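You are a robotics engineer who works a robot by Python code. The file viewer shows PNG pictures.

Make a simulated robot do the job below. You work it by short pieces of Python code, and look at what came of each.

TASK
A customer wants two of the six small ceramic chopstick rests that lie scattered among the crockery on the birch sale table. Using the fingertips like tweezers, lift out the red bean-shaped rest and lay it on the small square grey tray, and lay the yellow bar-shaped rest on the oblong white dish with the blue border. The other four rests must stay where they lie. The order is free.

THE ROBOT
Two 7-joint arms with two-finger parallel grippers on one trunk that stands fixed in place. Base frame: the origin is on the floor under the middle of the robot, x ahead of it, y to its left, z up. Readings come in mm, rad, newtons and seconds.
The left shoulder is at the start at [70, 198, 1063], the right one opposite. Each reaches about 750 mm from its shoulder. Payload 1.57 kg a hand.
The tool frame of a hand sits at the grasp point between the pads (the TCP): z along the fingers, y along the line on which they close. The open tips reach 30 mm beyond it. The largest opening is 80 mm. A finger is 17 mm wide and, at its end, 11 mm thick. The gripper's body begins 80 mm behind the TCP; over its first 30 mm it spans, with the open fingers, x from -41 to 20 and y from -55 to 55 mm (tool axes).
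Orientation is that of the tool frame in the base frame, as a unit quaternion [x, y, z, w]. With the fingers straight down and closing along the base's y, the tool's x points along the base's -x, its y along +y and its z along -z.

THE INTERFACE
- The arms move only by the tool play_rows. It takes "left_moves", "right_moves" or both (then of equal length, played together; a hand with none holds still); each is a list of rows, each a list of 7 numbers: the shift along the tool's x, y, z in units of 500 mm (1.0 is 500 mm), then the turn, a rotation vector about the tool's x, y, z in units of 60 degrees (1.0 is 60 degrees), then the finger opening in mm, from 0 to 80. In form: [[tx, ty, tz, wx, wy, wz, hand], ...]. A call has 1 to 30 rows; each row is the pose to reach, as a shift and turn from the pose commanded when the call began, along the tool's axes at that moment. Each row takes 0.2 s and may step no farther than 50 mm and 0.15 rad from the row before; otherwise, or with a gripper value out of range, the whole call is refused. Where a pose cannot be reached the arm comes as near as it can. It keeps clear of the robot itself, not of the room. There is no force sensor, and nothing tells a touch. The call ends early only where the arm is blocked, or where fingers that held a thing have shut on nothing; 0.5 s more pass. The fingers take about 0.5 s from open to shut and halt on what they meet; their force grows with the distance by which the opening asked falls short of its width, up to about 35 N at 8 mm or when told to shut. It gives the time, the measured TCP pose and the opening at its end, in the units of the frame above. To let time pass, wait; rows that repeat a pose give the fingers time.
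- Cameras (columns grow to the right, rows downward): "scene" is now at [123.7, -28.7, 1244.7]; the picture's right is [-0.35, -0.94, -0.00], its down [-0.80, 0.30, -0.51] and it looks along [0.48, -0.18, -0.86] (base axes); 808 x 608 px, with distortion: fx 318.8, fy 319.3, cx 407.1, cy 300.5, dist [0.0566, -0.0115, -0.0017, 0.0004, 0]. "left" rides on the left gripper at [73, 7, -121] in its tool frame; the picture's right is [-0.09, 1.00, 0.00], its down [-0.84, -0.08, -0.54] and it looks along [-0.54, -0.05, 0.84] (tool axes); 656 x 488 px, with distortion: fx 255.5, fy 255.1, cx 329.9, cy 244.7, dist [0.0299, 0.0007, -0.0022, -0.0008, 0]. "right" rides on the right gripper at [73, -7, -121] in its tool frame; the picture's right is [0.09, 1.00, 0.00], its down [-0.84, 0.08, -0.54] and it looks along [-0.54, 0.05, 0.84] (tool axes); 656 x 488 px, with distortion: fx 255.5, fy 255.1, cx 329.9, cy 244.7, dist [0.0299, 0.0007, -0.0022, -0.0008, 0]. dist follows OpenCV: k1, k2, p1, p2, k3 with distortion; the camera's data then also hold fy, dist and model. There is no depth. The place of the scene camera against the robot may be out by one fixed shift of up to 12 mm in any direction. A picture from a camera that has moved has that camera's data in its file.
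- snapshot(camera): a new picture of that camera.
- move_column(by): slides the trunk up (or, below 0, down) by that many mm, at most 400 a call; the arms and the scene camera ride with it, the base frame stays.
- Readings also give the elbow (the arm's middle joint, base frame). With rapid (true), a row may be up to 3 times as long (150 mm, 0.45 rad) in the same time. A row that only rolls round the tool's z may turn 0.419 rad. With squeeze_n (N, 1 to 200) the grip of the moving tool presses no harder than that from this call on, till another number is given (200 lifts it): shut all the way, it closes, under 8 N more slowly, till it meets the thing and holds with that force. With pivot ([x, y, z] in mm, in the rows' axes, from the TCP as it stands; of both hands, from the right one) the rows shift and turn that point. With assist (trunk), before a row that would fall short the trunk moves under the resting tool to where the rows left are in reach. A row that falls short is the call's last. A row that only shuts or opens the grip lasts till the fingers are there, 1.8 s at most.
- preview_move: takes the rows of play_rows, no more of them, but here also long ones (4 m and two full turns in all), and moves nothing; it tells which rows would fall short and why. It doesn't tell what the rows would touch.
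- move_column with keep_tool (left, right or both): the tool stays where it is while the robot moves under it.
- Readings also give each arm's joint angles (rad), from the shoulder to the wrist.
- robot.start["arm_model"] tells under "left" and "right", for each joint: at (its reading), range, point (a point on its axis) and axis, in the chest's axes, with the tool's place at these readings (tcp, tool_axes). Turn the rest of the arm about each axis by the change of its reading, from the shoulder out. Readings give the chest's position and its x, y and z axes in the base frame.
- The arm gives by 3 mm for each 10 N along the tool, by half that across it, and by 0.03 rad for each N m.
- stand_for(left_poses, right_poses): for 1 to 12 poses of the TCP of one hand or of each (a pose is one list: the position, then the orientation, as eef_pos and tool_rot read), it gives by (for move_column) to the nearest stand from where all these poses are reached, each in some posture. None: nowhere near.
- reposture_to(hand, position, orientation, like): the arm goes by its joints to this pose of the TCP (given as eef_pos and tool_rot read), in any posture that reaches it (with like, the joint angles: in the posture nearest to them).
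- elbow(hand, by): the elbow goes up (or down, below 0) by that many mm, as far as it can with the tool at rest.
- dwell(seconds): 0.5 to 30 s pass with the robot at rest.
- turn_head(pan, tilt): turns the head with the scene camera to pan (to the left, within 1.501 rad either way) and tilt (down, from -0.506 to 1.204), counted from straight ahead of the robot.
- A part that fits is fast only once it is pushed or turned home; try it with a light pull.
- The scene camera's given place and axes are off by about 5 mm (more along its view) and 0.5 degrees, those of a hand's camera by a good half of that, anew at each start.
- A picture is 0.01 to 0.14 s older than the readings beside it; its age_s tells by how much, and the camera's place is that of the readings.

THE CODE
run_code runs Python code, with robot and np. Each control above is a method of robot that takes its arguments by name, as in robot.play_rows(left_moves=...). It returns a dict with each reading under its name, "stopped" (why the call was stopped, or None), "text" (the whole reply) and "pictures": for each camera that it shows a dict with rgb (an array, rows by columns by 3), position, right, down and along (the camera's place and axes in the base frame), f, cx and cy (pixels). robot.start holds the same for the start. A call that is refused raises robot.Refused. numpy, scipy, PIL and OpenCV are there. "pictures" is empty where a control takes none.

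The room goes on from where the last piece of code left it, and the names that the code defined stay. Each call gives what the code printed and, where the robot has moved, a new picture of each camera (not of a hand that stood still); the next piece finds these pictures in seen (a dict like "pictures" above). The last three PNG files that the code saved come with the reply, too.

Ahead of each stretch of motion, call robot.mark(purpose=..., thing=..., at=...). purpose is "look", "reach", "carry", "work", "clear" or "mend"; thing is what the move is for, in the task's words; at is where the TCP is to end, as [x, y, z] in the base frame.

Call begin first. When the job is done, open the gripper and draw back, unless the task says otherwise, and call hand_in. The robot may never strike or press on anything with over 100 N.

Request:
begin()

```text
The code runs in /workdir/runs/start0.
time: 0.0
left_eef_pos: [458.0, -72.4, 1095.3]
left_tool_rot: [0.0, 1.0, 0.001, -0.001]
left_finger_gap: 80.1
left_joint angles: [2.035, -0.141, -1.274, 0.927, 1.831, -2.011, 1.197]
left_elbow: [285.5, 136.6, 1180.6]
right_eef_pos: [363.6, -399.6, 949.4]
right_tool_rot: [-0.001, 1.0, 0.0, 0.0]
right_finger_gap: 80.0
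right_joint angles: [0.014, 1.415, 0.412, 2.087, 1.644, -2.018, 0.501]
right_elbow: [96.5, -446.7, 1034.8]
trunk travel left (down, up): [-637.0, 303.0]
chest position: [2.7, -1.8, 1062.9]
chest axes: [[1.0, 0.0, -0.0023], [0.0, 1.0, 0.0017], [0.0023, -0.0017, 1.0]]
head pan, tilt: [-0.36, 1.031]
at 0 s; pictures: scene, right, left
```

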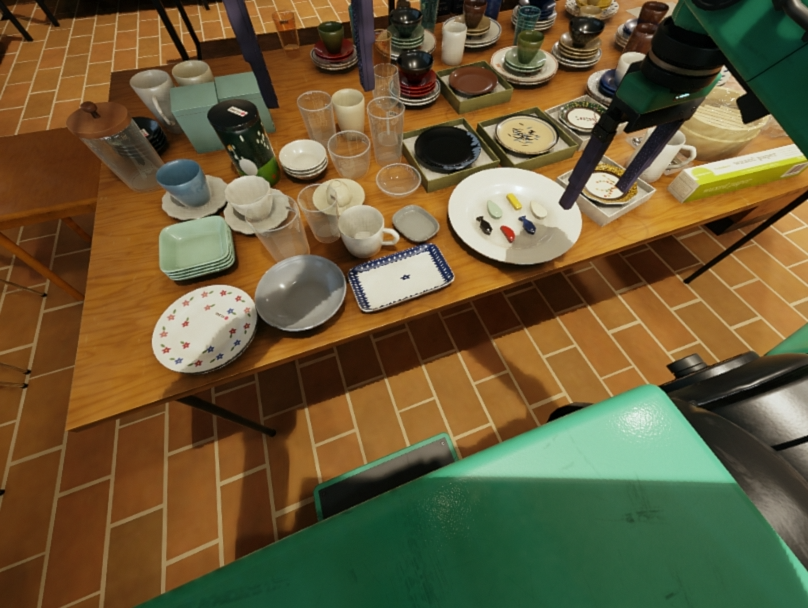

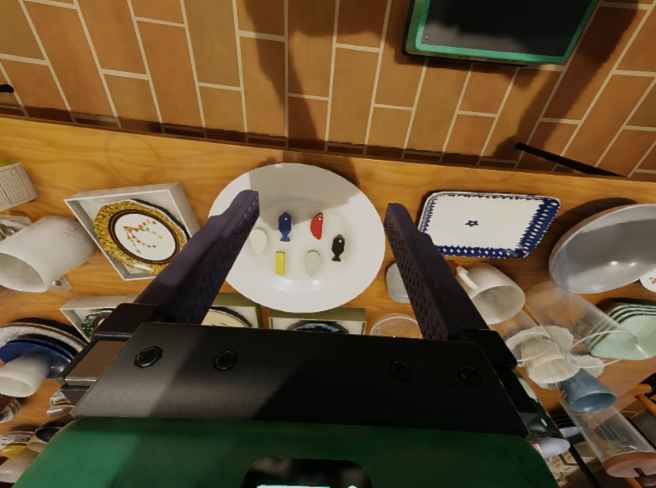

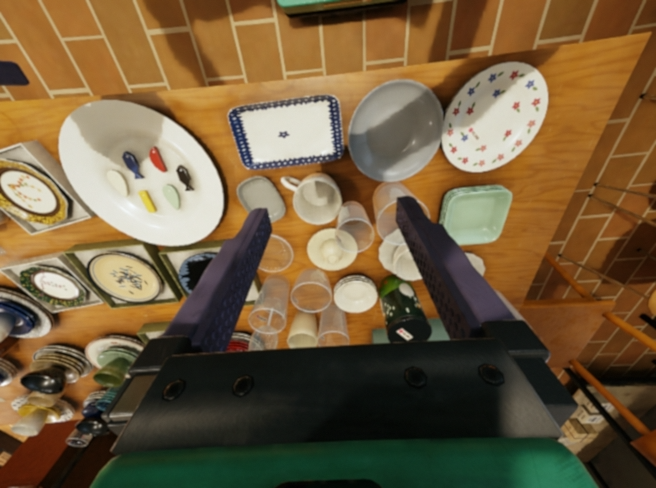

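```python
import cv2, numpy as np
from PIL import Image
from scipy.spatial.transform import Rotation as R
S=robot.start
print(S.keys())
P0=S['pictures']
for k,p in P0.items():
    print(k,{a:(b if a!='rgb' else b.shape) for a,b in p.items()})
def crop(p,box,sc,name):
    im=Image.fromarray(p['rgb']).crop(box)
    im=im.resize((im.width*sc,im.height*sc),Image.BICUBIC); im.save(name)
crop(P0['scene'],(330,150,610,330),4,'a.png')
crop(P0['right'],(200,150,440,330),5,'b.png')
crop(P0['left'],(50,80,360,260),4,'c.png')
print(S['arm_model'])
```

```text
dict_keys(['stopped', 'text', 'time', 'left_eef_pos', 'left_tool_rot', 'left_finger_gap', 'left_joint angles', 'left_elbow', 'right_eef_pos', 'right_tool_rot', 'right_finger_gap', 'right_joint angles', 'right_elbow', 'trunk travel left (down, up)', 'chest position', 'chest axes', 'head pan, tilt', 'pictures', 'arm_model'])
scene {'position': array([ 123.7,  -28.7, 1244.7]), 'right': array([-3.511e-01, -9.363e-01, -8.000e-04]), 'down': array([-0.8044,  0.3021, -0.5115]), 'along': array([ 0.4792, -0.179 , -0.8593]), 'f': 318.8, 'cx': 407.1, 'cy': 300.5, 'fy': 319.3, 'dist': array([ 0.0566, -0.0115, -0.0017,  0.0004,  0.    ]), 'model': 'radial', 'age_s': 0.018, 'rgb': (608, 808, 3)}
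right {'position': array([ 290.9, -407.7, 1070.2]), 'right': array([-9.310e-02,  9.956e-01, -8.000e-04]), 'down': array([0.8376, 0.0787, 0.5405]), 'along': array([ 0.5382,  0.0497, -0.8413]), 'f': 255.5, 'cx': 329.9, 'cy': 244.7, 'fy': 255.1, 'dist': array([ 0.0299,  0.0007, -0.0022, -0.0008,  0.    ]), 'model': 'radial', 'age_s': 0.018, 'rgb': (488, 656, 3)}
left {'position': array([ 386.3,  -65.8, 1215.5]), 'right': array([0.0927, 0.9957, 0.0011]), 'down': array([ 0.837 , -0.0786,  0.5415]), 'along': array([ 0.5393, -0.0493, -0.8406]), 'f': 255.5, 'cx': 329.9, 'cy': 244.7, 'fy': 255.1, 'dist': array([ 0.0299,  0.0007, -0.0022, -0.0008,  0.    ]), 'model': 'radial', 'age_s': 0.039, 'rgb': (488, 656, 3)}
{'left': {'at': [2.03453, -0.14207, -1.27426, 0.92747, 1.83137, -2.01044, 1.19817], 'range': [[-1.15192, 2.96706], [-0.40143, 2.56563], [-2.56563, 2.56563], [0.03491, 2.51327], [-2.86234, 2.86234], [-2.00713, 2.00713], [-3.00197, 3.00197]], 'point': [[67.5, 135.3, 0.2], [67.5, 200.2, 0.1], [133.8, 189.6, 33.5], [281.5, 138.7, 116.9], [335.3, 74.5, 162.6], [452.5, -67.7, 245.8], [452.7, -67.8, 190.8]], 'axis': [[0.0, -1.0, 0.0017], [-0.4494, 0.0015, 0.8933], [-0.8844, 0.1408, -0.4451], [0.3928, -0.2908, -0.8724], [-0.3287, 0.8416, -0.4285], [-0.9311, -0.3648, -0.0023], [-0.0033, 0.0022, 1.0]], 'slides': [False, False, False, False, False, False, False], 'tcp': [453.2, -68.2, 35.8], 'tool_axes': [[-1.0, -0.0008, -0.0033], [-0.0008, 1.0, -0.0022], [0.0033, -0.0022, -1.0]]}, 'right': {'at': [0.01431, 1.41616, 0.4126, 2.08811, 1.64445, -2.01743, 0.50073], 'range': [[-1.15192, 2.96706], [-0.40143, 2.56563], [-2.56563, 2.56563], [0.03491, 2.51327], [-2.86234, 2.86234], [-2.00713, 2.00713], [-3.00197, 3.00197]], 'point': [[67.5, -131.7, 0.7], [67.5, -196.5, 0.8], [67.7, -270.6,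 -10.6], [93.4, -445.2, -25.8], [178.0, -430.1, 15.7], [358.7, -396.0, 99.9], [358.8, -396.2, 44.9]], 'axis': [[0.0, -1.0, 0.0017], [-0.9999, 0.0, -0.0166], [0.0026, -0.9883, -0.1523], [-0.416, -0.1396, 0.8986], [0.7891, 0.4357, 0.433], [0.4813, -0.8765, 0.0048], [0.0035, -0.0036, -1.0]], 'slides': [False, False, False, False, False, False, False], 'tcp': [359.4, -396.7, -110.1], 'tool_axes': [[-1.0, -0.0014, -0.0034], [-0.0014, 1.0, -0.0036], [0.0035, -0.0036, -1.0]]}}
at 0 s; pictures: a.png, b.png, c.png
```

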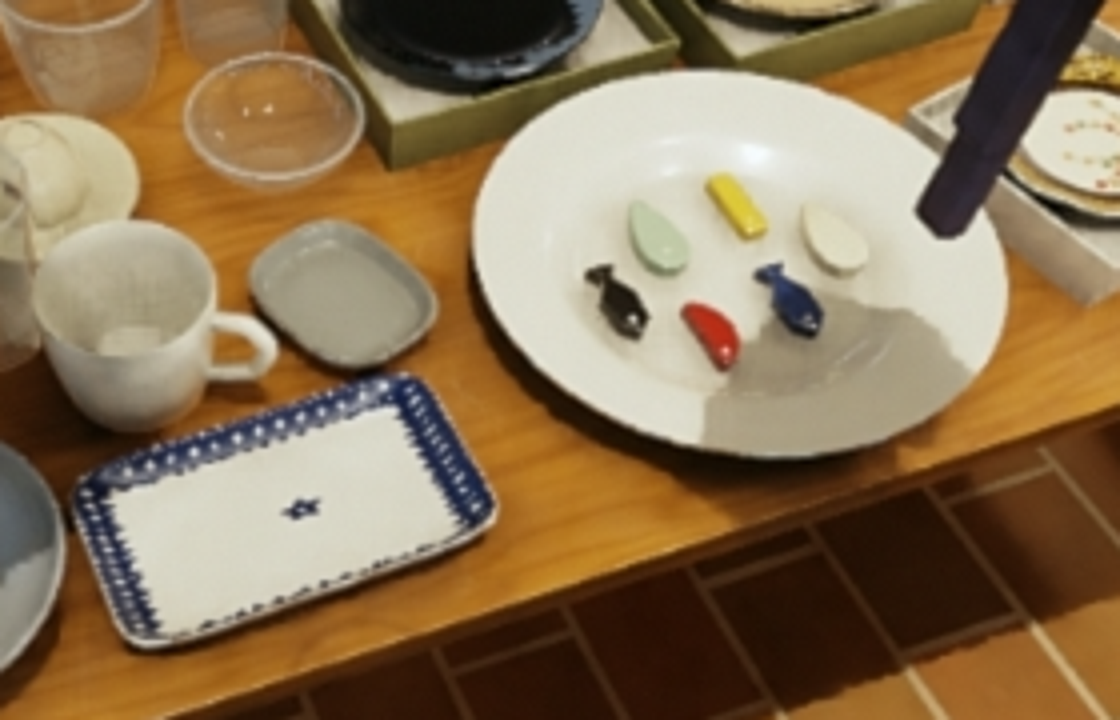

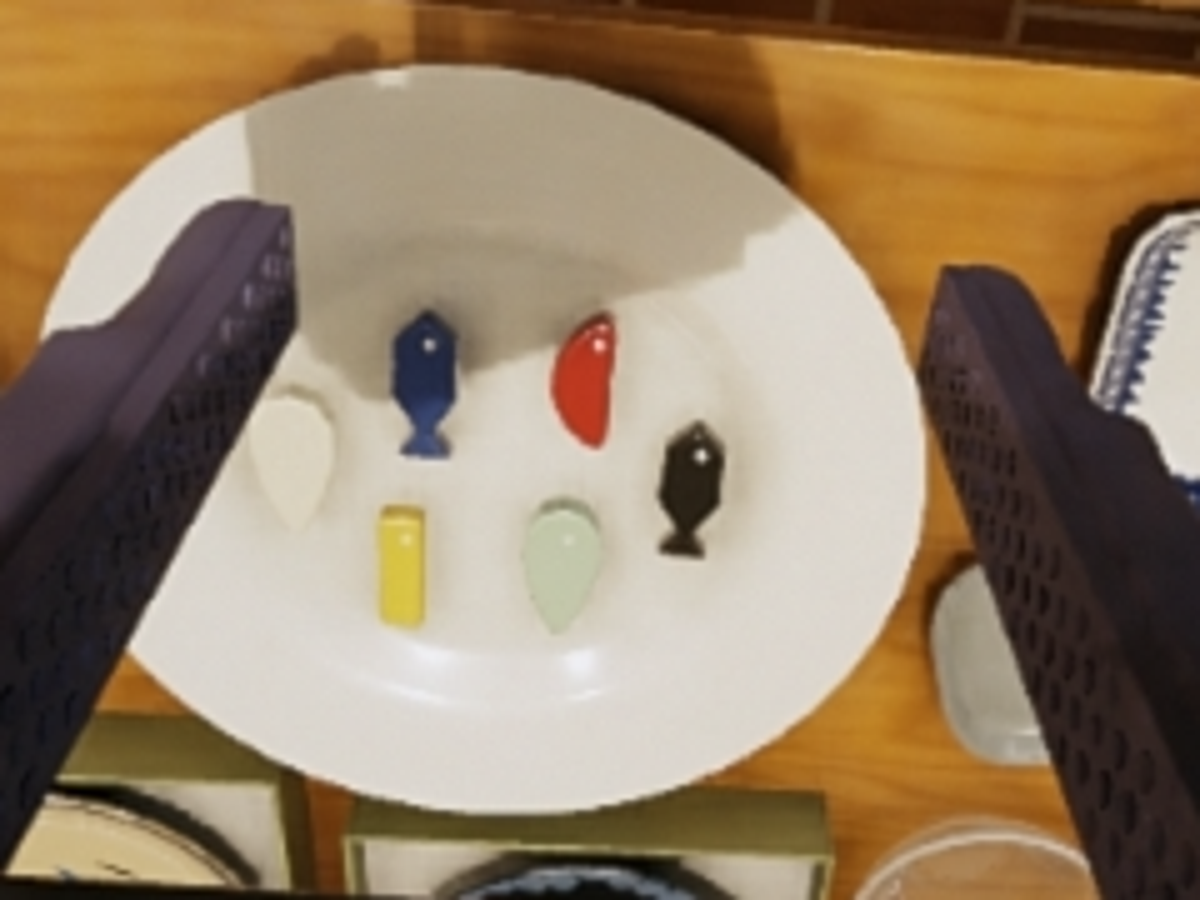

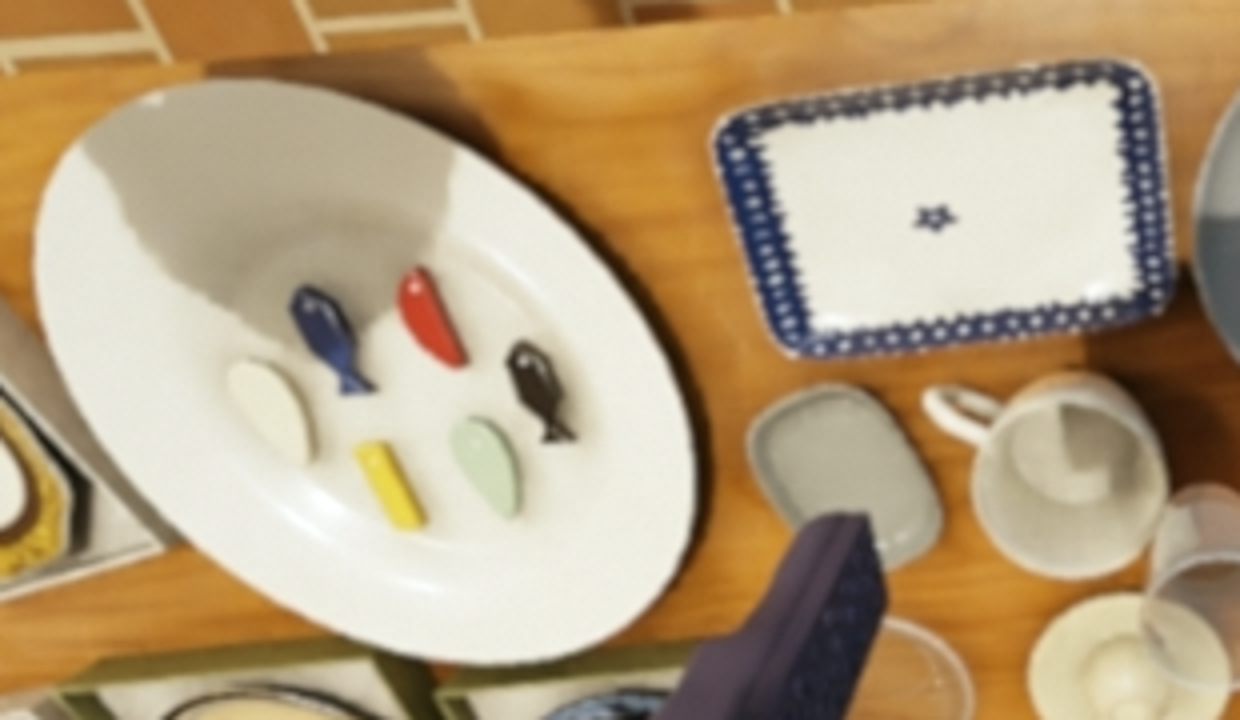

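```python
def Kof(p): return np.array([[p['f'],0,p['cx']],[0,p['fy'],p['cy']],[0,0,1.]])
def Rc(p): return np.array([p['right'],p['down'],p['along']])
def ray(p,uv):
    n=cv2.undistortPoints(np.array([[uv]],float),Kof(p),np.array(p['dist'],float))[0,0]
    d=Rc(p).T@np.array([n[0],n[1],1]); return np.array(p['position'],float),d/np.linalg.norm(d)
def proj(p,X):
    X=np.atleast_2d(np.array(X,float)); Xc=(X-p['position'])@Rc(p).T
    return cv2.projectPoints(Xc,np.zeros(3),np.zeros(3),Kof(p),np.array(p['dist'],float))[0][:,0]
def onz(p,uv,z):
    o,d=ray(p,uv); return o+d*(z-o[2])/d[2]
def tri(obs):
    A=np.zeros((3,3));b=np.zeros(3);rs=[ray(p,uv) for p,uv in obs]
    for o,d in rs:
        M=np.eye(3)-np.outer(d,d);A+=M;b+=M@o
    X=np.linalg.solve(A,b)
    return X,[round(float(np.linalg.norm(np.cross(X-o,d))),1) for o,d in rs]
np.set_printoptions(precision=1,suppress=True)
s=lambda x,y:(P0['scene'],(330+(x+.5)/4-.5,150+(y+.5)/4-.5))
r=lambda x,y:(P0['right'],(200+(x+.5)/5-.5,150+(y+.5)/5-.5))
l=lambda x,y:(P0['left'],(50+(x+.5)/4-.5,80+(y+.5)/4-.5))
F={'red':[s(712,333),r(586,380),l(431,318)],
'yel':[s(737,204),r(402,567),l(390,485)],
'green':[s(659,238),r(563,562),l(487,465)],
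'blue':[s(793,301),r(425,378),l(326,335)],
'black':[s(621,303),r(691,485),l(537,387)],
'star':[s(301,508),(P0['right'],(472,223.5)),l(934,217)],
'tray':[s(343,293),l(846,478)],
}
for k,o in F.items():
    print(k,*tri(o))
    if len(o)==3: print('    sr',*tri(o[:2]),' rl',*tri(o[1:]),' sl',*tri(o[::2]))
```

```text
red [ 491.6 -406.1  712.9] [10.6, 7.0, 5.4]
    sr [ 497.2 -408.9  708.6] [8.4, 8.4]  rl [ 489.7 -410.2  702.9] [1.2, 1.2]  sl [ 480.1 -381.9  746. ] [1.2, 1.2]
yel [ 571.1 -465.5  714.7] [11.2, 7.0, 5.7]
    sr [ 579.4 -470.   708.7] [8.6, 8.6]  rl [ 570.4 -470.3  704.5] [1.3, 1.3]  sl [ 553.1 -435.6  750.6] [2.2, 2.2]
green [ 563.5 -410.4  715.3] [10.4, 6.8, 4.7]
    sr [ 569.4 -413.   711.4] [8.3, 8.3]  rl [ 562.5 -413.8  706.1] [0.5, 0.5]  sl [ 547.5 -386.3  748.8] [1.7, 1.7]
blue [ 494.4 -456.7  715.6] [10.5, 7.1, 5.1]
    sr [ 500.1 -460.4  711. ] [8.4, 8.4]  rl [ 493.1 -462.   704.9] [1.0, 1.0]  sl [ 483.5 -430.5  746.9] [1.5, 1.5]
black [ 527.2 -368.8  714.7] [10.8, 6.8, 5.4]
    sr [ 533.6 -371.1  710. ] [8.3, 8.3]  rl [ 525.4 -372.   705.8] [1.1, 1.1]  sl [ 512.6 -346.1  749.7] [1.0, 1.0]
star [ 467.9 -158.8  706.6] [9.7, 6.1, 4.6]
    sr [ 472.7 -157.9  702.4] [7.5, 7.5]  rl [ 464.9 -160.1  700.2] [0.7, 0.7]  sl [ 458.9 -151.3  736.7] [1.9, 1.9]
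tray [ 565.7 -213.2  755.8] [0.8, 0.8]
at 0 s; pictures: none, as the robot has not moved
```

```python
def ortho(p,z,xr,yr,sc=3,name=None,grid=20):
    xs=np.arange(xr[1],xr[0],-1/sc); ys=np.arange(yr[1],yr[0],-1/sc)
    Y,X=np.meshgrid(ys,xs)
    uv=proj(p,np.c_[X.ravel(),Y.ravel(),np.full(X.size,z)]).reshape(X.shape+(2,)).astype(np.float32)
    im=cv2.remap(p['rgb'],uv[...,0],uv[...,1],cv2.INTER_CUBIC)
    if grid:
        ov=im.copy()
        for x in range(int(np.ceil(xr[0]/grid))*grid,xr[1],grid):
            v=int(round((xr[1]-x)*sc)); cv2.line(ov,(0,v),(im.shape[1],v),(0,120,255),1); cv2.putText(im,str(x),(0,v),0,.4,(255,0,0),1);cv2.putText(ov,str(x),(0,v),0,.4,(255,0,0),1)
        for y in range(int(np.ceil(yr[0]/grid))*grid,yr[1],grid):
            u=int(round((yr[1]-y)*sc)); cv2.line(ov,(u,0),(u,im.shape[0]),(0,120,255),1); cv2.putText(im,str(y),(u,10),0,.4,(255,0,0),1);cv2.putText(ov,str(y),(u,10),0,.4,(255,0,0),1)
        im=cv2.addWeighted(im,.7,ov,.3,0)
    if name: Image.fromarray(im).save(name)
    return im
ortho(P0['right'],705,(380,700),(-600,-280),3,'a.png')
ortho(P0['left'],705,(380,760),(-560,-20),2.4,'b.png')
def Rt(yaw=0,lean=0,roll=0):
    # yaw about base z ; lean: finger tips point outward (+x of yawed frame)
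    return R.from_euler('z',yaw,degrees=True)*R.from_euler('y',-lean,degrees=True)*R.from_euler('x',roll,degrees=True)*R.from_quat([0,1,0,0])
def pose(p,rot): return [float(v) for v in p]+[float(v) for v in rot.as_quat()]
for lean in (0,10,15,20,25):
    rot=Rt(0,lean); z=rot.apply([0,0,1])
    for k,tip in dict(red=[490,-410,697],yel=[570,-470,697],tray=[585,-228,700],dish=[465,-160,700]).items():
        o=robot.stand_for(right_poses=[pose(np.array(tip)-30*z,rot)])
        print(lean,k,o['text'][:200].replace('\n',' | '))
```

```text
0 red by: -100.0
0 yel by: None
0 tray by: -100.0
0 dish by: 0.0
10 red by: -100.0
10 yel by: None
10 tray by: -100.0
10 dish by: 0.0
15 red by: 0.0
15 yel by: -100.0
15 tray by: -100.0
15 dish by: 0.0
20 red by: 0.0
20 yel by: -100.0
20 tray by: -100.0
20 dish by: 0.0
25 red by: 0.0
25 yel by: -100.0
25 tray by: 0.0
25 dish by: 0.0
at 0 s; pictures: scene, a.png, b.png
```

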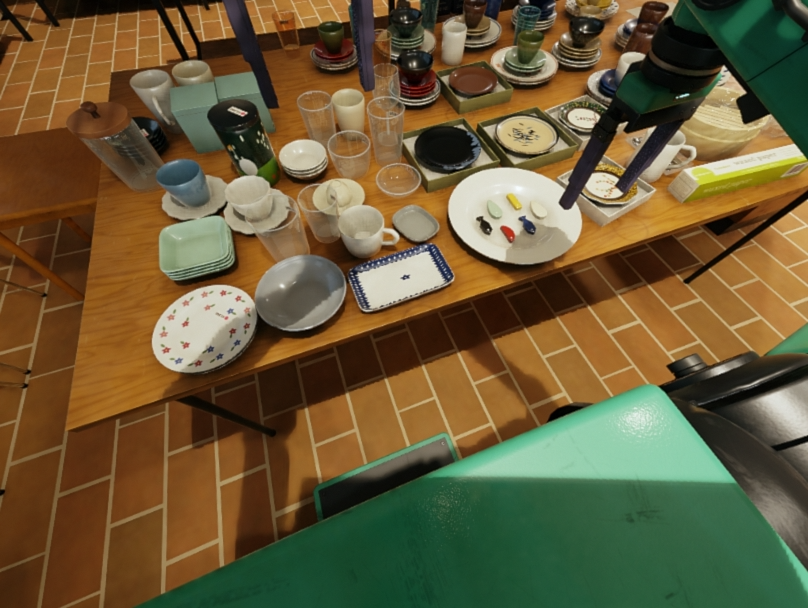

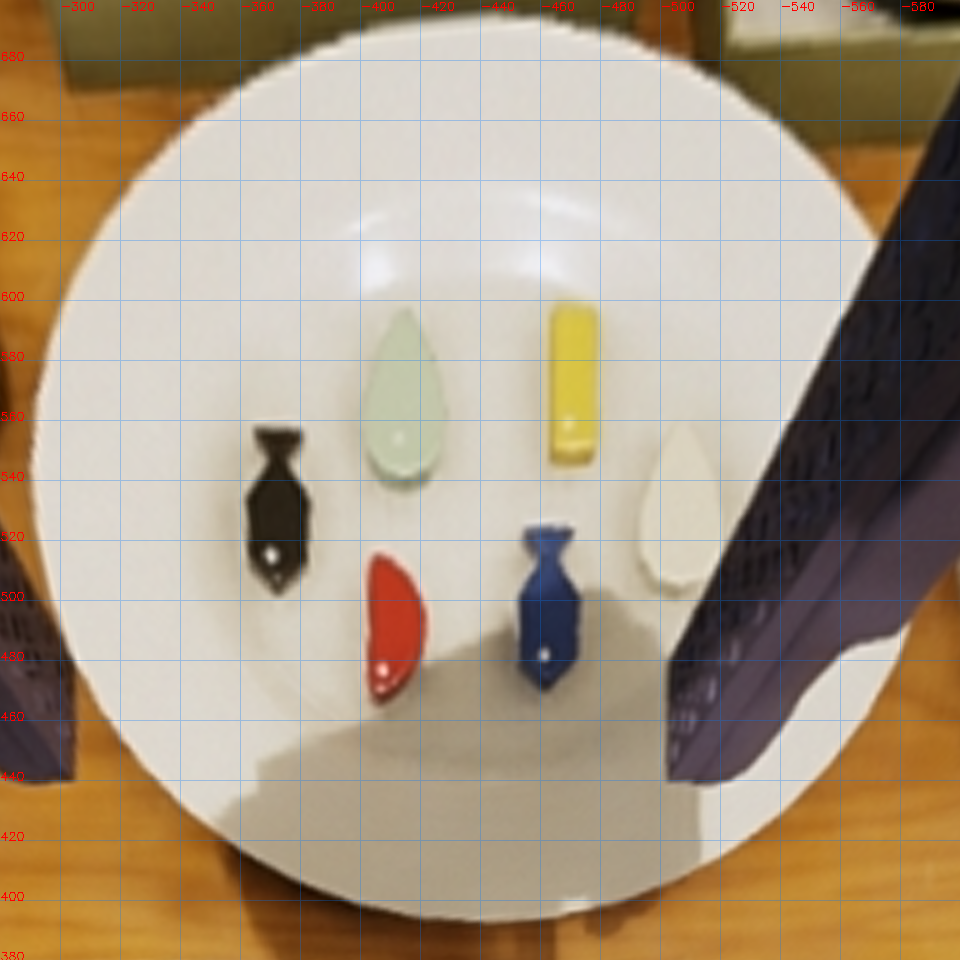

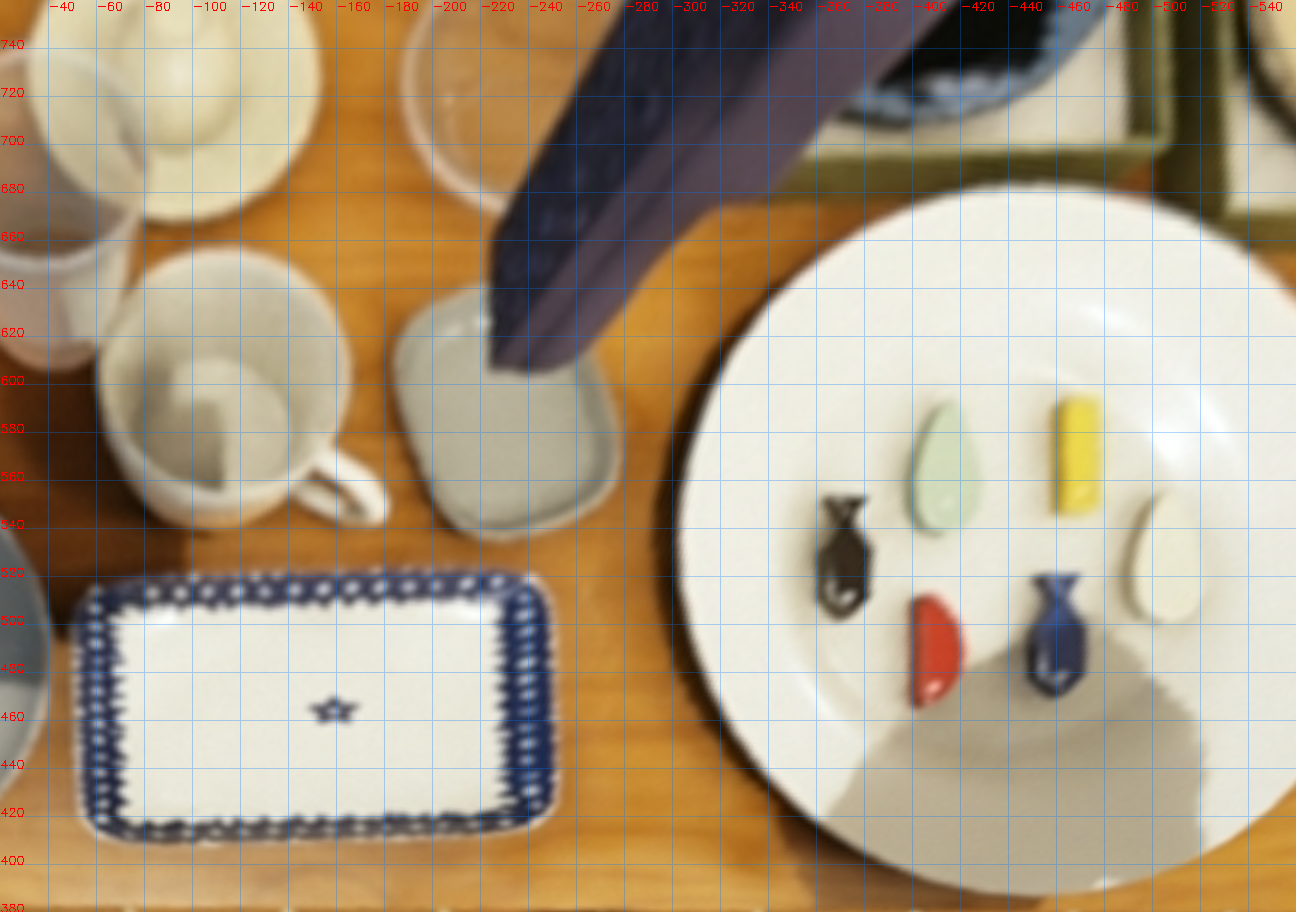

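```python
from scipy.optimize import least_squares
AM=S['arm_model']['right']
q0=np.array(AM['at']); rng=np.array(AM['range']); pts=np.array(AM['point']); axs=np.array(AM['axis']); axs/=np.linalg.norm(axs,axis=1)[:,None]
def fk(q):
    Rm=np.eye(3);t=np.zeros(3);el=None
    for i in range(7):
        if i==3: el=Rm@pts[3]+t
        Ri=R.from_rotvec(axs[i]*(q[i]-q0[i])).as_matrix()
        t=t+Rm@(pts[i]-Ri@pts[i]);Rm=Rm@Ri
    return Rm@np.array(AM['tcp'])+t, Rm@np.array(AM['tool_axes']).T, el
CP=np.array(S['chest position']);CA=np.array(S['chest axes']).T
def ik(p,rot,dz,qi=None):
    pc=CA.T@(np.array(p)-CP-[0,0,dz]);Rm=CA.T@rot.as_matrix()
    qi=np.clip(q0 if qi is None else qi,rng[:,0]+.02,rng[:,1]-.02)
    def f(q):
        a,b,_=fk(q); return np.r_[a-pc,300*R.from_matrix(b@Rm.T).as_rotvec(),.3*(q-qi)]
    o=least_squares(f,qi,bounds=(rng[:,0],rng[:,1]))
    return o.x,np.linalg.norm(o.fun[:6]),CA@fk(o.x)[2]+CP+[0,0,dz]
for dz in (-80,-100,-130,-160):
  for k,tip,lean in [('red',[490,-410,697],0),('tray',[588,-230,700],0),('red',[490,-410,697],10),('tray',[588,-230,700],10),('yel',[572,-470,697],12),('yel',[572,-470,697],15),('yel',[572,-470,697],18),('yelup',[560,-470,760],15),('dish',[465,-160,700],15)]:
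    rot=Rt(0,lean);q,e,el=ik(np.array(tip)-30*rot.apply([0,0,1]),rot,dz)
    print(dz,k,lean,' '.join('%.2f'%v for v in q),round(e,1),el)
```

```text
-80 red 0 0.72 0.87 -0.45 1.44 0.99 -1.85 0.18 0.0 [ 201.9 -381.3  871.8]
-80 tray 0 1.12 0.34 -0.77 0.98 0.85 -1.79 0.38 0.0 [ 296.9 -262.4  895.2]
-80 red 10 0.47 0.99 -0.30 1.68 1.03 -1.67 0.25 0.0 [ 158.8 -403.4  867.8]
-80 tray 10 0.92 0.46 -0.69 1.35 0.77 -1.73 0.48 0.0 [ 267.5 -294.5  860.6]
-80 yel 12 1.04 0.74 -0.58 0.87 0.91 -1.53 -0.13 0.0 [ 250.  -355.5  904.4]
-80 yel 15 0.94 0.78 -0.51 1.00 0.91 -1.50 -0.09 0.0 [ 234.9 -365.3  892.5]
-80 yel 18 0.85 0.82 -0.45 1.11 0.92 -1.47 -0.06 0.0 [ 220.6 -373.4  883.4]
-80 yelup 15 0.98 0.85 -0.47 1.14 0.94 -1.67 -0.04 0.0 [ 228.8 -378.1  907.4]
-80 dish 15 0.52 0.63 -0.68 2.15 0.69 -1.87 0.90 0.0 [ 194.9 -331.3  810. ]
-100 red 0 0.76 0.88 -0.44 1.45 1.01 -1.90 0.19 0.0 [ 205.2 -382.6  858.2]
-100 tray 0 1.15 0.34 -0.77 1.00 0.86 -1.84 0.39 0.0 [ 299.2 -263.8  882.6]
-100 red 10 0.51 1.01 -0.29 1.69 1.05 -1.72 0.26 0.0 [ 162.3 -405.   853.6]
-100 tray 10 0.96 0.47 -0.69 1.36 0.79 -1.78 0.49 0.0 [ 271.4 -295.6  848. ]
-100 yel 12 1.07 0.75 -0.58 0.89 0.91 -1.57 -0.12 0.0 [ 250.8 -357.6  890.8]
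-100 yel 15 0.97 0.80 -0.51 1.02 0.91 -1.55 -0.08 0.0 [ 236.2 -367.3  878.9]
-100 yel 18 0.88 0.83 -0.45 1.13 0.92 -1.52 -0.05 0.0 [ 222.3 -375.4  869.8]
-100 yelup 15 1.04 0.85 -0.48 1.14 0.94 -1.71 -0.04 0.0 [ 232.9 -377.8  895.7]
-100 dish 15 0.57 0.63 -0.67 2.17 0.74 -1.92 0.92 0.0 [ 203.4 -331.9  796.9]
-130 red 0 0.83 0.88 -0.44 1.46 1.02 -1.97 0.20 0.0 [ 211.3 -383.5  838.3]
-130 tray 0 1.20 0.34 -0.76 1.01 0.88 -1.90 0.40 0.0 [ 303.2 -264.4  865.4]
-130 red 10 0.59 1.01 -0.29 1.70 1.08 -1.80 0.27 0.0 [ 169.1 -406.3  832.2]
-130 tray 10 1.02 0.47 -0.68 1.38 0.82 -1.84 0.50 0.0 [ 277.7 -296.2  830.4]
-130 yel 12 1.13 0.76 -0.58 0.90 0.91 -1.64 -0.11 0.0 [ 253.7 -359.   872.2]
-130 yel 15 1.03 0.80 -0.51 1.03 0.92 -1.62 -0.08 0.0 [ 239.8 -368.9  859.9]
-130 yel 18 0.94 0.84 -0.45 1.14 0.93 -1.58 -0.05 0.0 [ 226.3 -377.1  850.3]
-130 yelup 15 -0.97 2.17 0.80 1.14 1.96 -1.22 0.02 0.0 [ 210.9 -393.8 1005.5]
-130 dish 15 0.65 0.63 -0.65 2.19 0.82 -2.00 0.95 0.0 [ 216.6 -331.7  778.3]
-160 red 0 -0.87 2.12 0.71 1.47 1.95 -1.38 0.26 0.0 [ 196.2 -401.4  981.3]
-160 tray 0 1.27 0.34 -0.76 0.99 0.90 -1.95 0.40 0.0 [ 307.3 -263.1  850.3]
-160 red 10 0.67 1.01 -0.29 1.70 1.10 -1.88 0.28 0.0 [ 177.7 -406.1  811. ]
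-160 tray 10 1.08 0.47 -0.68 1.37 0.85 -1.90 0.51 0.0 [ 284.4 -295.4  814.2]
-160 yel 12 -1.15 2.30 0.84 0.92 2.05 -1.22 -0.06 0.0 [ 243.3 -371.6  960.1]
-160 yel 15 1.11 0.80 -0.52 1.03 0.92 -1.68 -0.08 0.0 [ 244.8 -368.8  842.7]
-160 yel 18 1.02 0.85 -0.46 1.14 0.93 -1.65 -0.05 0.0 [ 231.9 -377.4  832.3]
-160 yelup 15 -0.94 2.19 0.83 1.10 1.97 -1.30 0.01 0.0 [ 211.8 -389.6  984.2]
-160 dish 15 0.79 0.69 -0.69 2.20 0.97 -2.01 1.02 0.0 [ 230.4 -344.2  775.7]
at 0 s; pictures: none, as the robot has not moved
```

```python
robot.mark(purpose="reach",thing="red bean-shaped rest",at=[490,-411,728])
st=robot.move_column(by=-80)
print(st['text'])
def cur(h='right'): return np.array(st[h+'_eef_pos'],float),R.from_quat(st[h+'_tool_rot'])
def torows(ps,rots,gs,h='right'):
    p0,r0=cur(h)
    return [[float(v) for v in np.r_[r0.inv().apply(p-p0)/500,(r0.inv()*r).as_rotvec()/np.radians(60),g]] for p,r,g in zip(ps,rots,gs)]
def bez(C,t):
    C=[np.array(c,float) for c in C]
    while len(C)>1: C=[a*(1-t)+b*t for a,b in zip(C[:-1],C[1:])]
    return C[0]
def path(ctrl,rot,g0,g1,n,h='right',rspan=(0,1),gspan=(0,1)):
    p0,r0=cur(h); C=[p0]+list(ctrl)
    T=np.linspace(0,1,400);Pp=np.array([bez(C,t) for t in T]);L=np.r_[0,np.cumsum(np.linalg.norm(np.diff(Pp,axis=0),axis=1))]
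    u=np.arange(1,n+1)/n; u=u*u*(3-2*u)
    ps=[bez(C,np.interp(a*L[-1],L,T)) for a in u]
    w=(r0.inv()*rot).as_rotvec()
    sp=lambda a,s:np.clip((a-s[0])/(s[1]-s[0]),0,1)
    rots=[r0*R.from_rotvec(w*sp(a,rspan)) for a in u]
    gs=[g0+(g1-g0)*sp(a,gspan) for a in u]
    path.last=np.array(ps)
    return torows(ps,rots,gs,h)
rr=path([[470,-410,860],[488,-411,800]],Rt(),80,38,9)
lr=path([cur('left')[0]+[-10,150,0]],cur('left')[1],80,80,9,h='left')
print(robot.preview_move(left_moves=lr,right_moves=rr)['text'])
```

```text
time: 1.6
left_eef_pos: [457.7, -71.0, 1017.1]
left_tool_rot: [0.0, 1.0, 0.001, -0.001]
left_finger_gap: 80.1
left_joint angles: [2.037, -0.145, -1.274, 0.922, 1.833, -2.014, 1.196]
left_elbow: [283.9, 136.9, 1102.4]
right_eef_pos: [364.5, -399.4, 870.9]
right_tool_rot: [-0.001, 1.0, 0.0, 0.0]
right_finger_gap: 80.0
right_joint angles: [0.026, 1.415, 0.405, 2.086, 1.646, -2.021, 0.501]
right_elbow: [96.9, -444.6, 959.1]
trunk travel left (down, up): [-557.0, 383.0]
chest position: [2.6, -1.8, 982.4]
chest axes: [[1.0, 0.0, -0.0019], [0.0, 1.0, 0.0016], [0.0019, -0.0016, 1.0]]
head pan, tilt: [-0.36, 1.031]
every row is in reach
at 2 s; pictures: scene, right, left
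```

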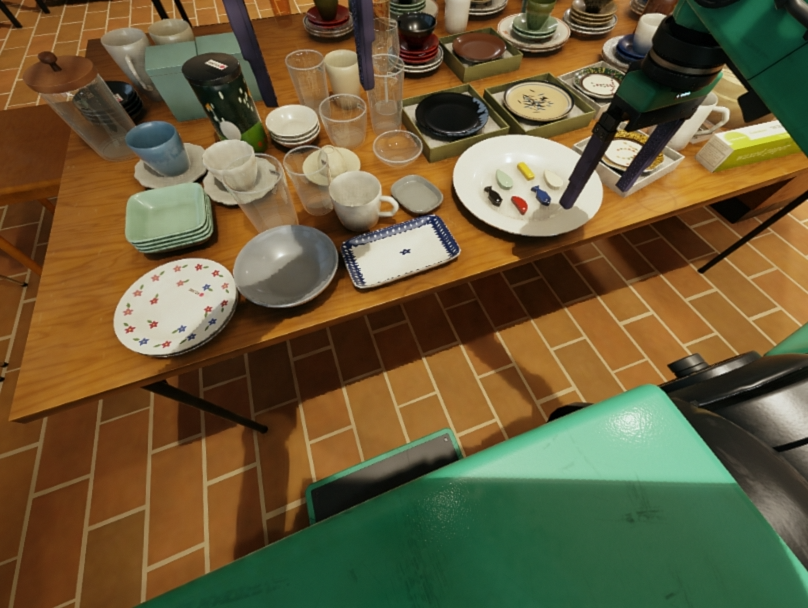

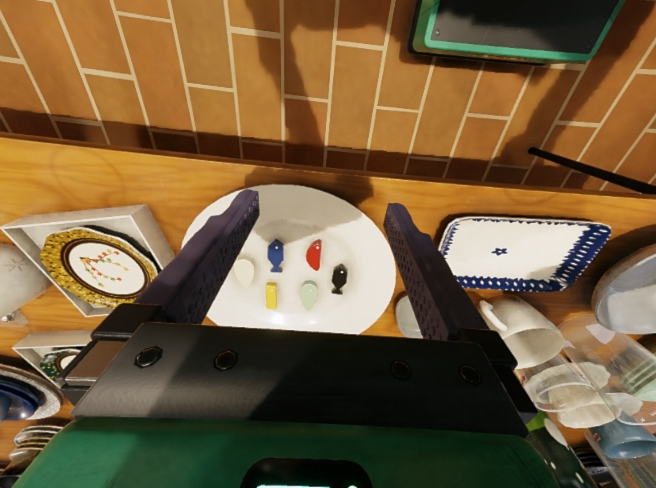

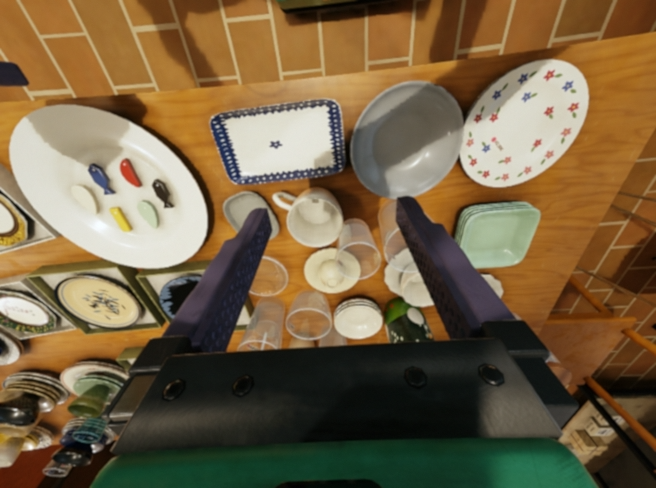

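```python
P1=dict(seen)
robot.mark(purpose="reach",thing="red bean-shaped rest",at=[490,-411,728])
rr=path([[465,-410,855],[488,-411,780]],Rt(),80,38,9)
st=robot.play_rows(left_moves=lr,right_moves=rr)
print(st['text'])
```

```text
time: 4.5
left_eef_pos: [446.1, 78.5, 1015.3]
left_tool_rot: [-0.001, 1.0, 0.001, -0.001]
left_finger_gap: 80.1
left_joint angles: [2.213, 0.475, -1.564, 1.515, 2.143, -1.885, 1.136]
left_elbow: [258.9, 288.5, 1125.2]
right_eef_pos: [485.4, -411.1, 781.8]
right_tool_rot: [0.0, 1.0, -0.001, -0.001]
right_finger_gap: 38.9
right_joint angles: [-0.812, 2.178, 0.522, 1.501, 2.023, -1.248, 0.243]
right_elbow: [198.1, -393.6, 1071.7]
left joints allow a turn about the tool's z of: [4.189, -2.269]
right joints allow a turn about the tool's z of: [2.967, -3.316]
trunk travel left (down, up): [-557.0, 383.0]
chest position: [2.7, 0.4, 985.0]
chest axes: [[1.0, 0.0, -0.0026], [0.0, 1.0, 0.0009], [0.0026, -0.0009, 1.0]]
head pan, tilt: [-0.36, 1.031]
at 5 s; pictures: scene, right, left
```

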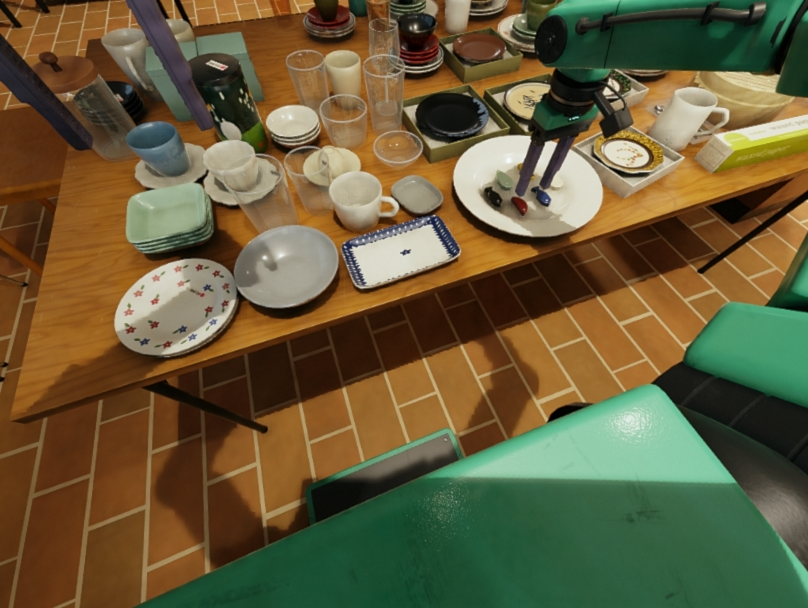

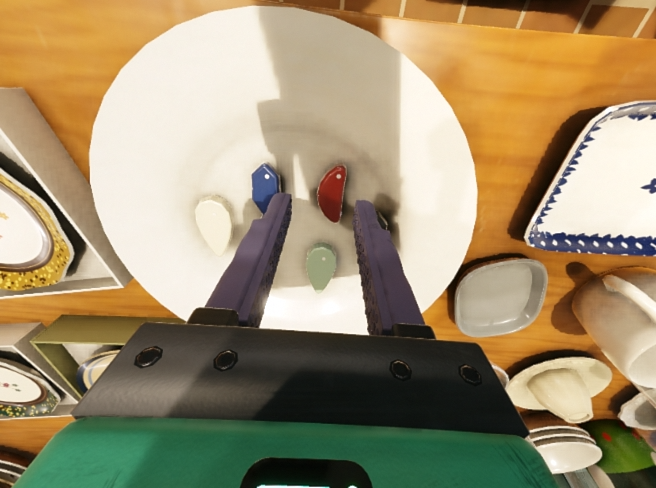

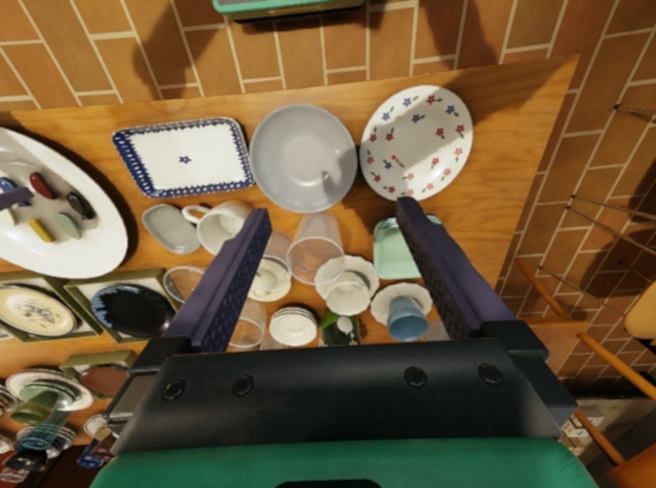

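```python
P2=dict(seen); st2=st
crop(P2['right'],(180,130,420,310),5,'a.png')
crop(P1['right'],(220,220,370,330),8,'b.png')
crop(P2['scene'],(450,120,610,240),7,'c.png')
for P in (P0,P1,P2): print(P['right']['position'],np.round(Rc(P['right']),4).tolist())
```

```text
[ 290.9 -407.7 1070.2] [[-0.0931, 0.9956, -0.0008], [0.8376, 0.0787, 0.5405], [0.5382, 0.0497, -0.8413]]
[ 289.9 -408.7  989.4] [[-0.0929, 0.9957, 0.0008], [0.8374, 0.0777, 0.5411], [0.5386, 0.051, -0.841]]
[ 412.6 -418.9  900.8] [[-0.0915, 0.9958, -0.0022], [0.8387, 0.0783, 0.5389], [0.5369, 0.0475, -0.8423]]
at 5 s; pictures: a.png, b.png, c.png
```

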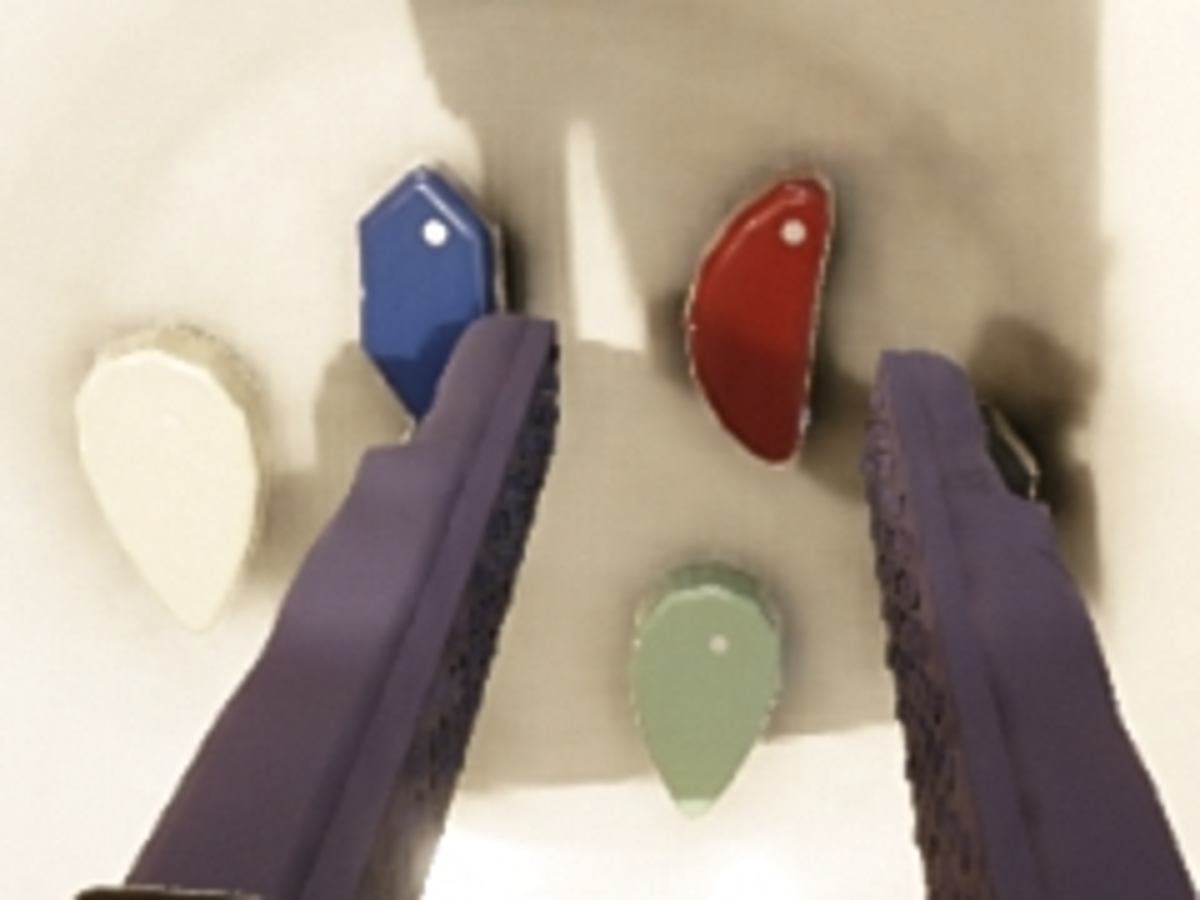

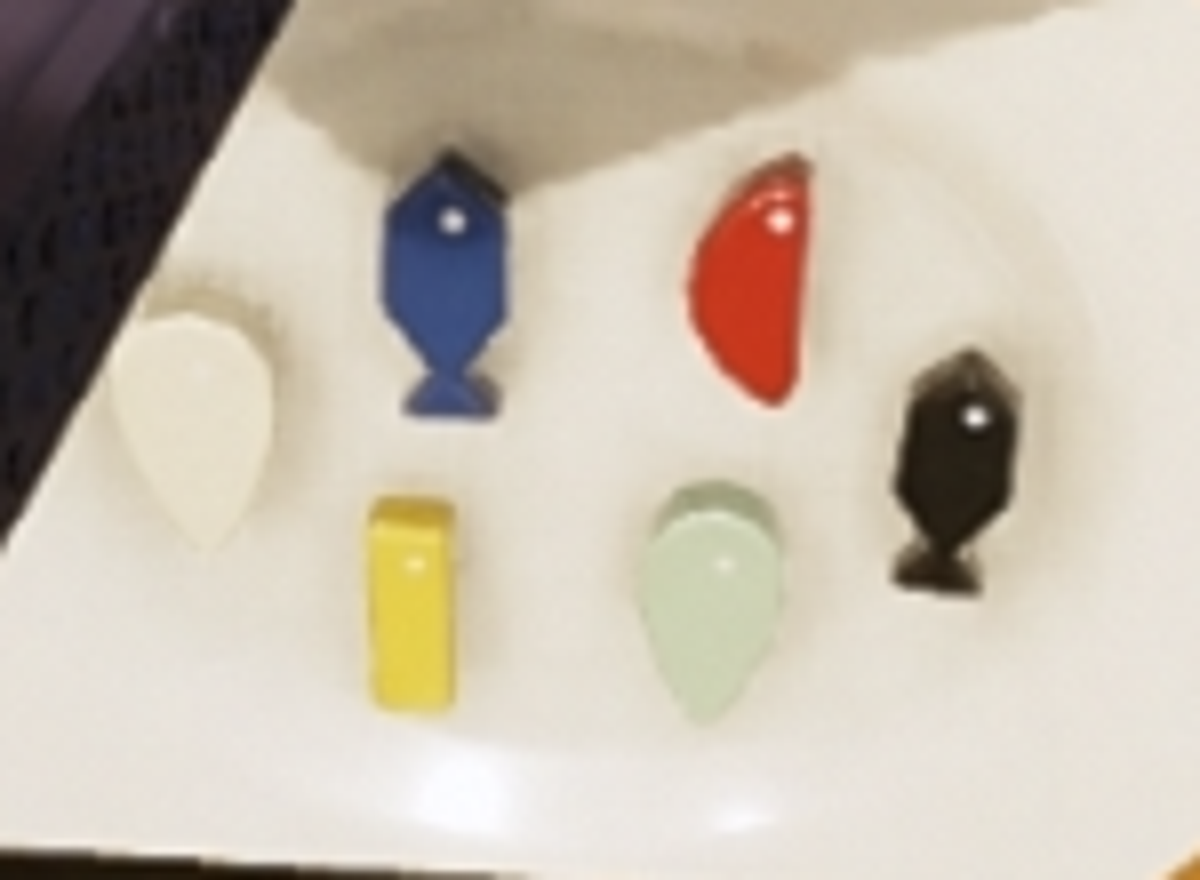

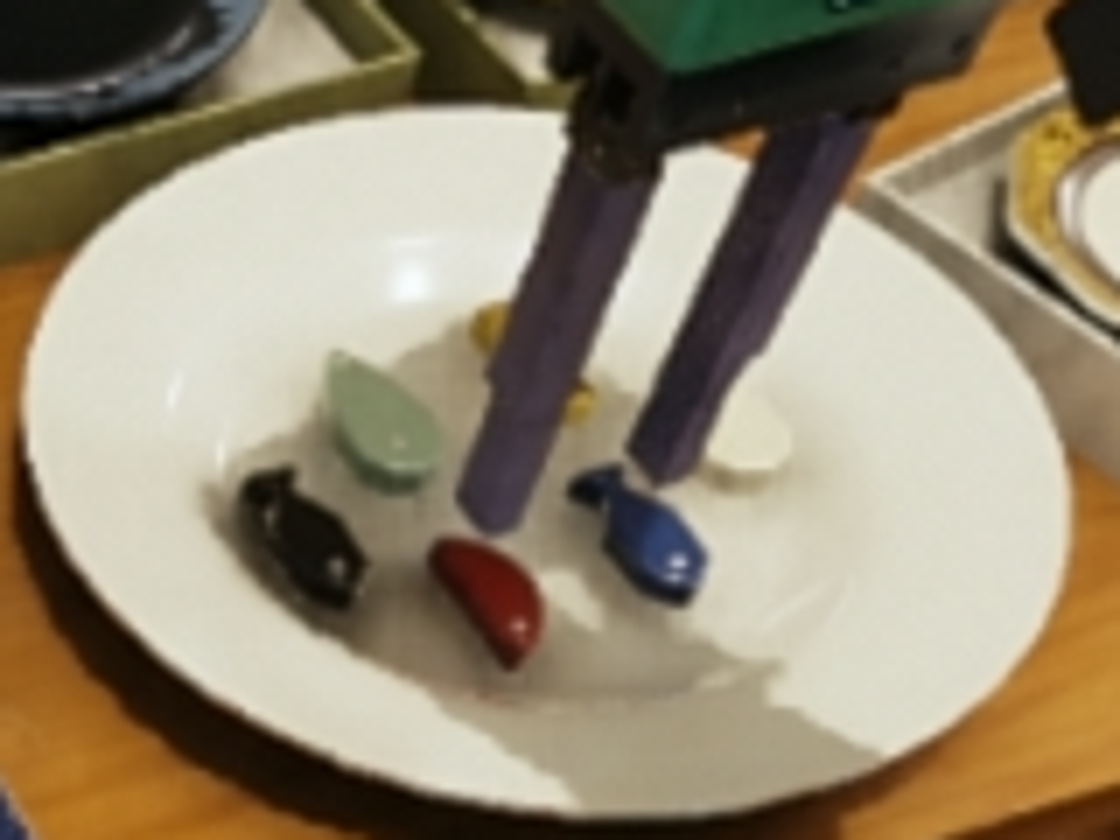

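```python
def cv_(box,sc): return lambda x,y:(box[0]+(x+.5)/sc-.5,box[1]+(y+.5)/sc-.5)
r0=cv_((200,150),5); r1=cv_((220,220),8); r2=cv_((180,130),5)
D={'red':[r0(599,345),r1(780,220),r2(793,232)],'blue':[r0(429,345),r1(453,219),r2(435,232)],'green':[r0(570,541),r1(724,564),r2(718,644)],
'yel':[r0(405,540),r1(414,564)],'black':[r0(700,456),r1(975,416)]}
Ps=[P0,P1,P2]
for k,v in D.items(): print(k,*tri([(P['right'],u) for P,u in zip(Ps,v)]))
# finger tips in the right camera
p,rot=cur()
for g,P,s_,uvs in ((38.9,P2,st2,[r2(553,321),r2(882,352)]),(80,P0,S,[r0(290,206),r0(944,266)])):
    p=np.array(s_['right_eef_pos']);rot=R.from_quat(s_['right_tool_rot'])
    for uv in uvs: print(g,rot.inv().apply(onz(P['right'],uv,p[2]-30)-p))
ims=[ortho(P[c],700,(380,720),(-620,-30),1.1,None,0) for c in ('right','left','scene') for P in (P1,P2)]
Image.fromarray(np.vstack([np.hstack(ims[i:i+2]) for i in (0,2,4)])).save('a.png')
crop(P1['left'],(50,90,360,270),4,'b.png')
crop(P2['right'],(436,90,656,400),4,'c.png')
```

```text
red [ 470.9 -407.8  715.4] [0.7, 0.5, 0.2]
blue [ 476.  -460.1  714.9] [0.8, 0.5, 0.2]
green [ 549.8 -412.8  710.8] [0.9, 0.6, 0.5]
yel [ 555.6 -469.3  710.1] [0.5, 0.5]
black [ 513.6 -371.1  707.6] [0.2, 0.2]
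38.9 [ 12.4 -26.9  30.1]
38.9 [12.1 13.8 30. ]
80 [ 11.4 -47.1  30. ]
80 [11.  34.8 30. ]
at 5 s; pictures: a.png, b.png, c.png
```

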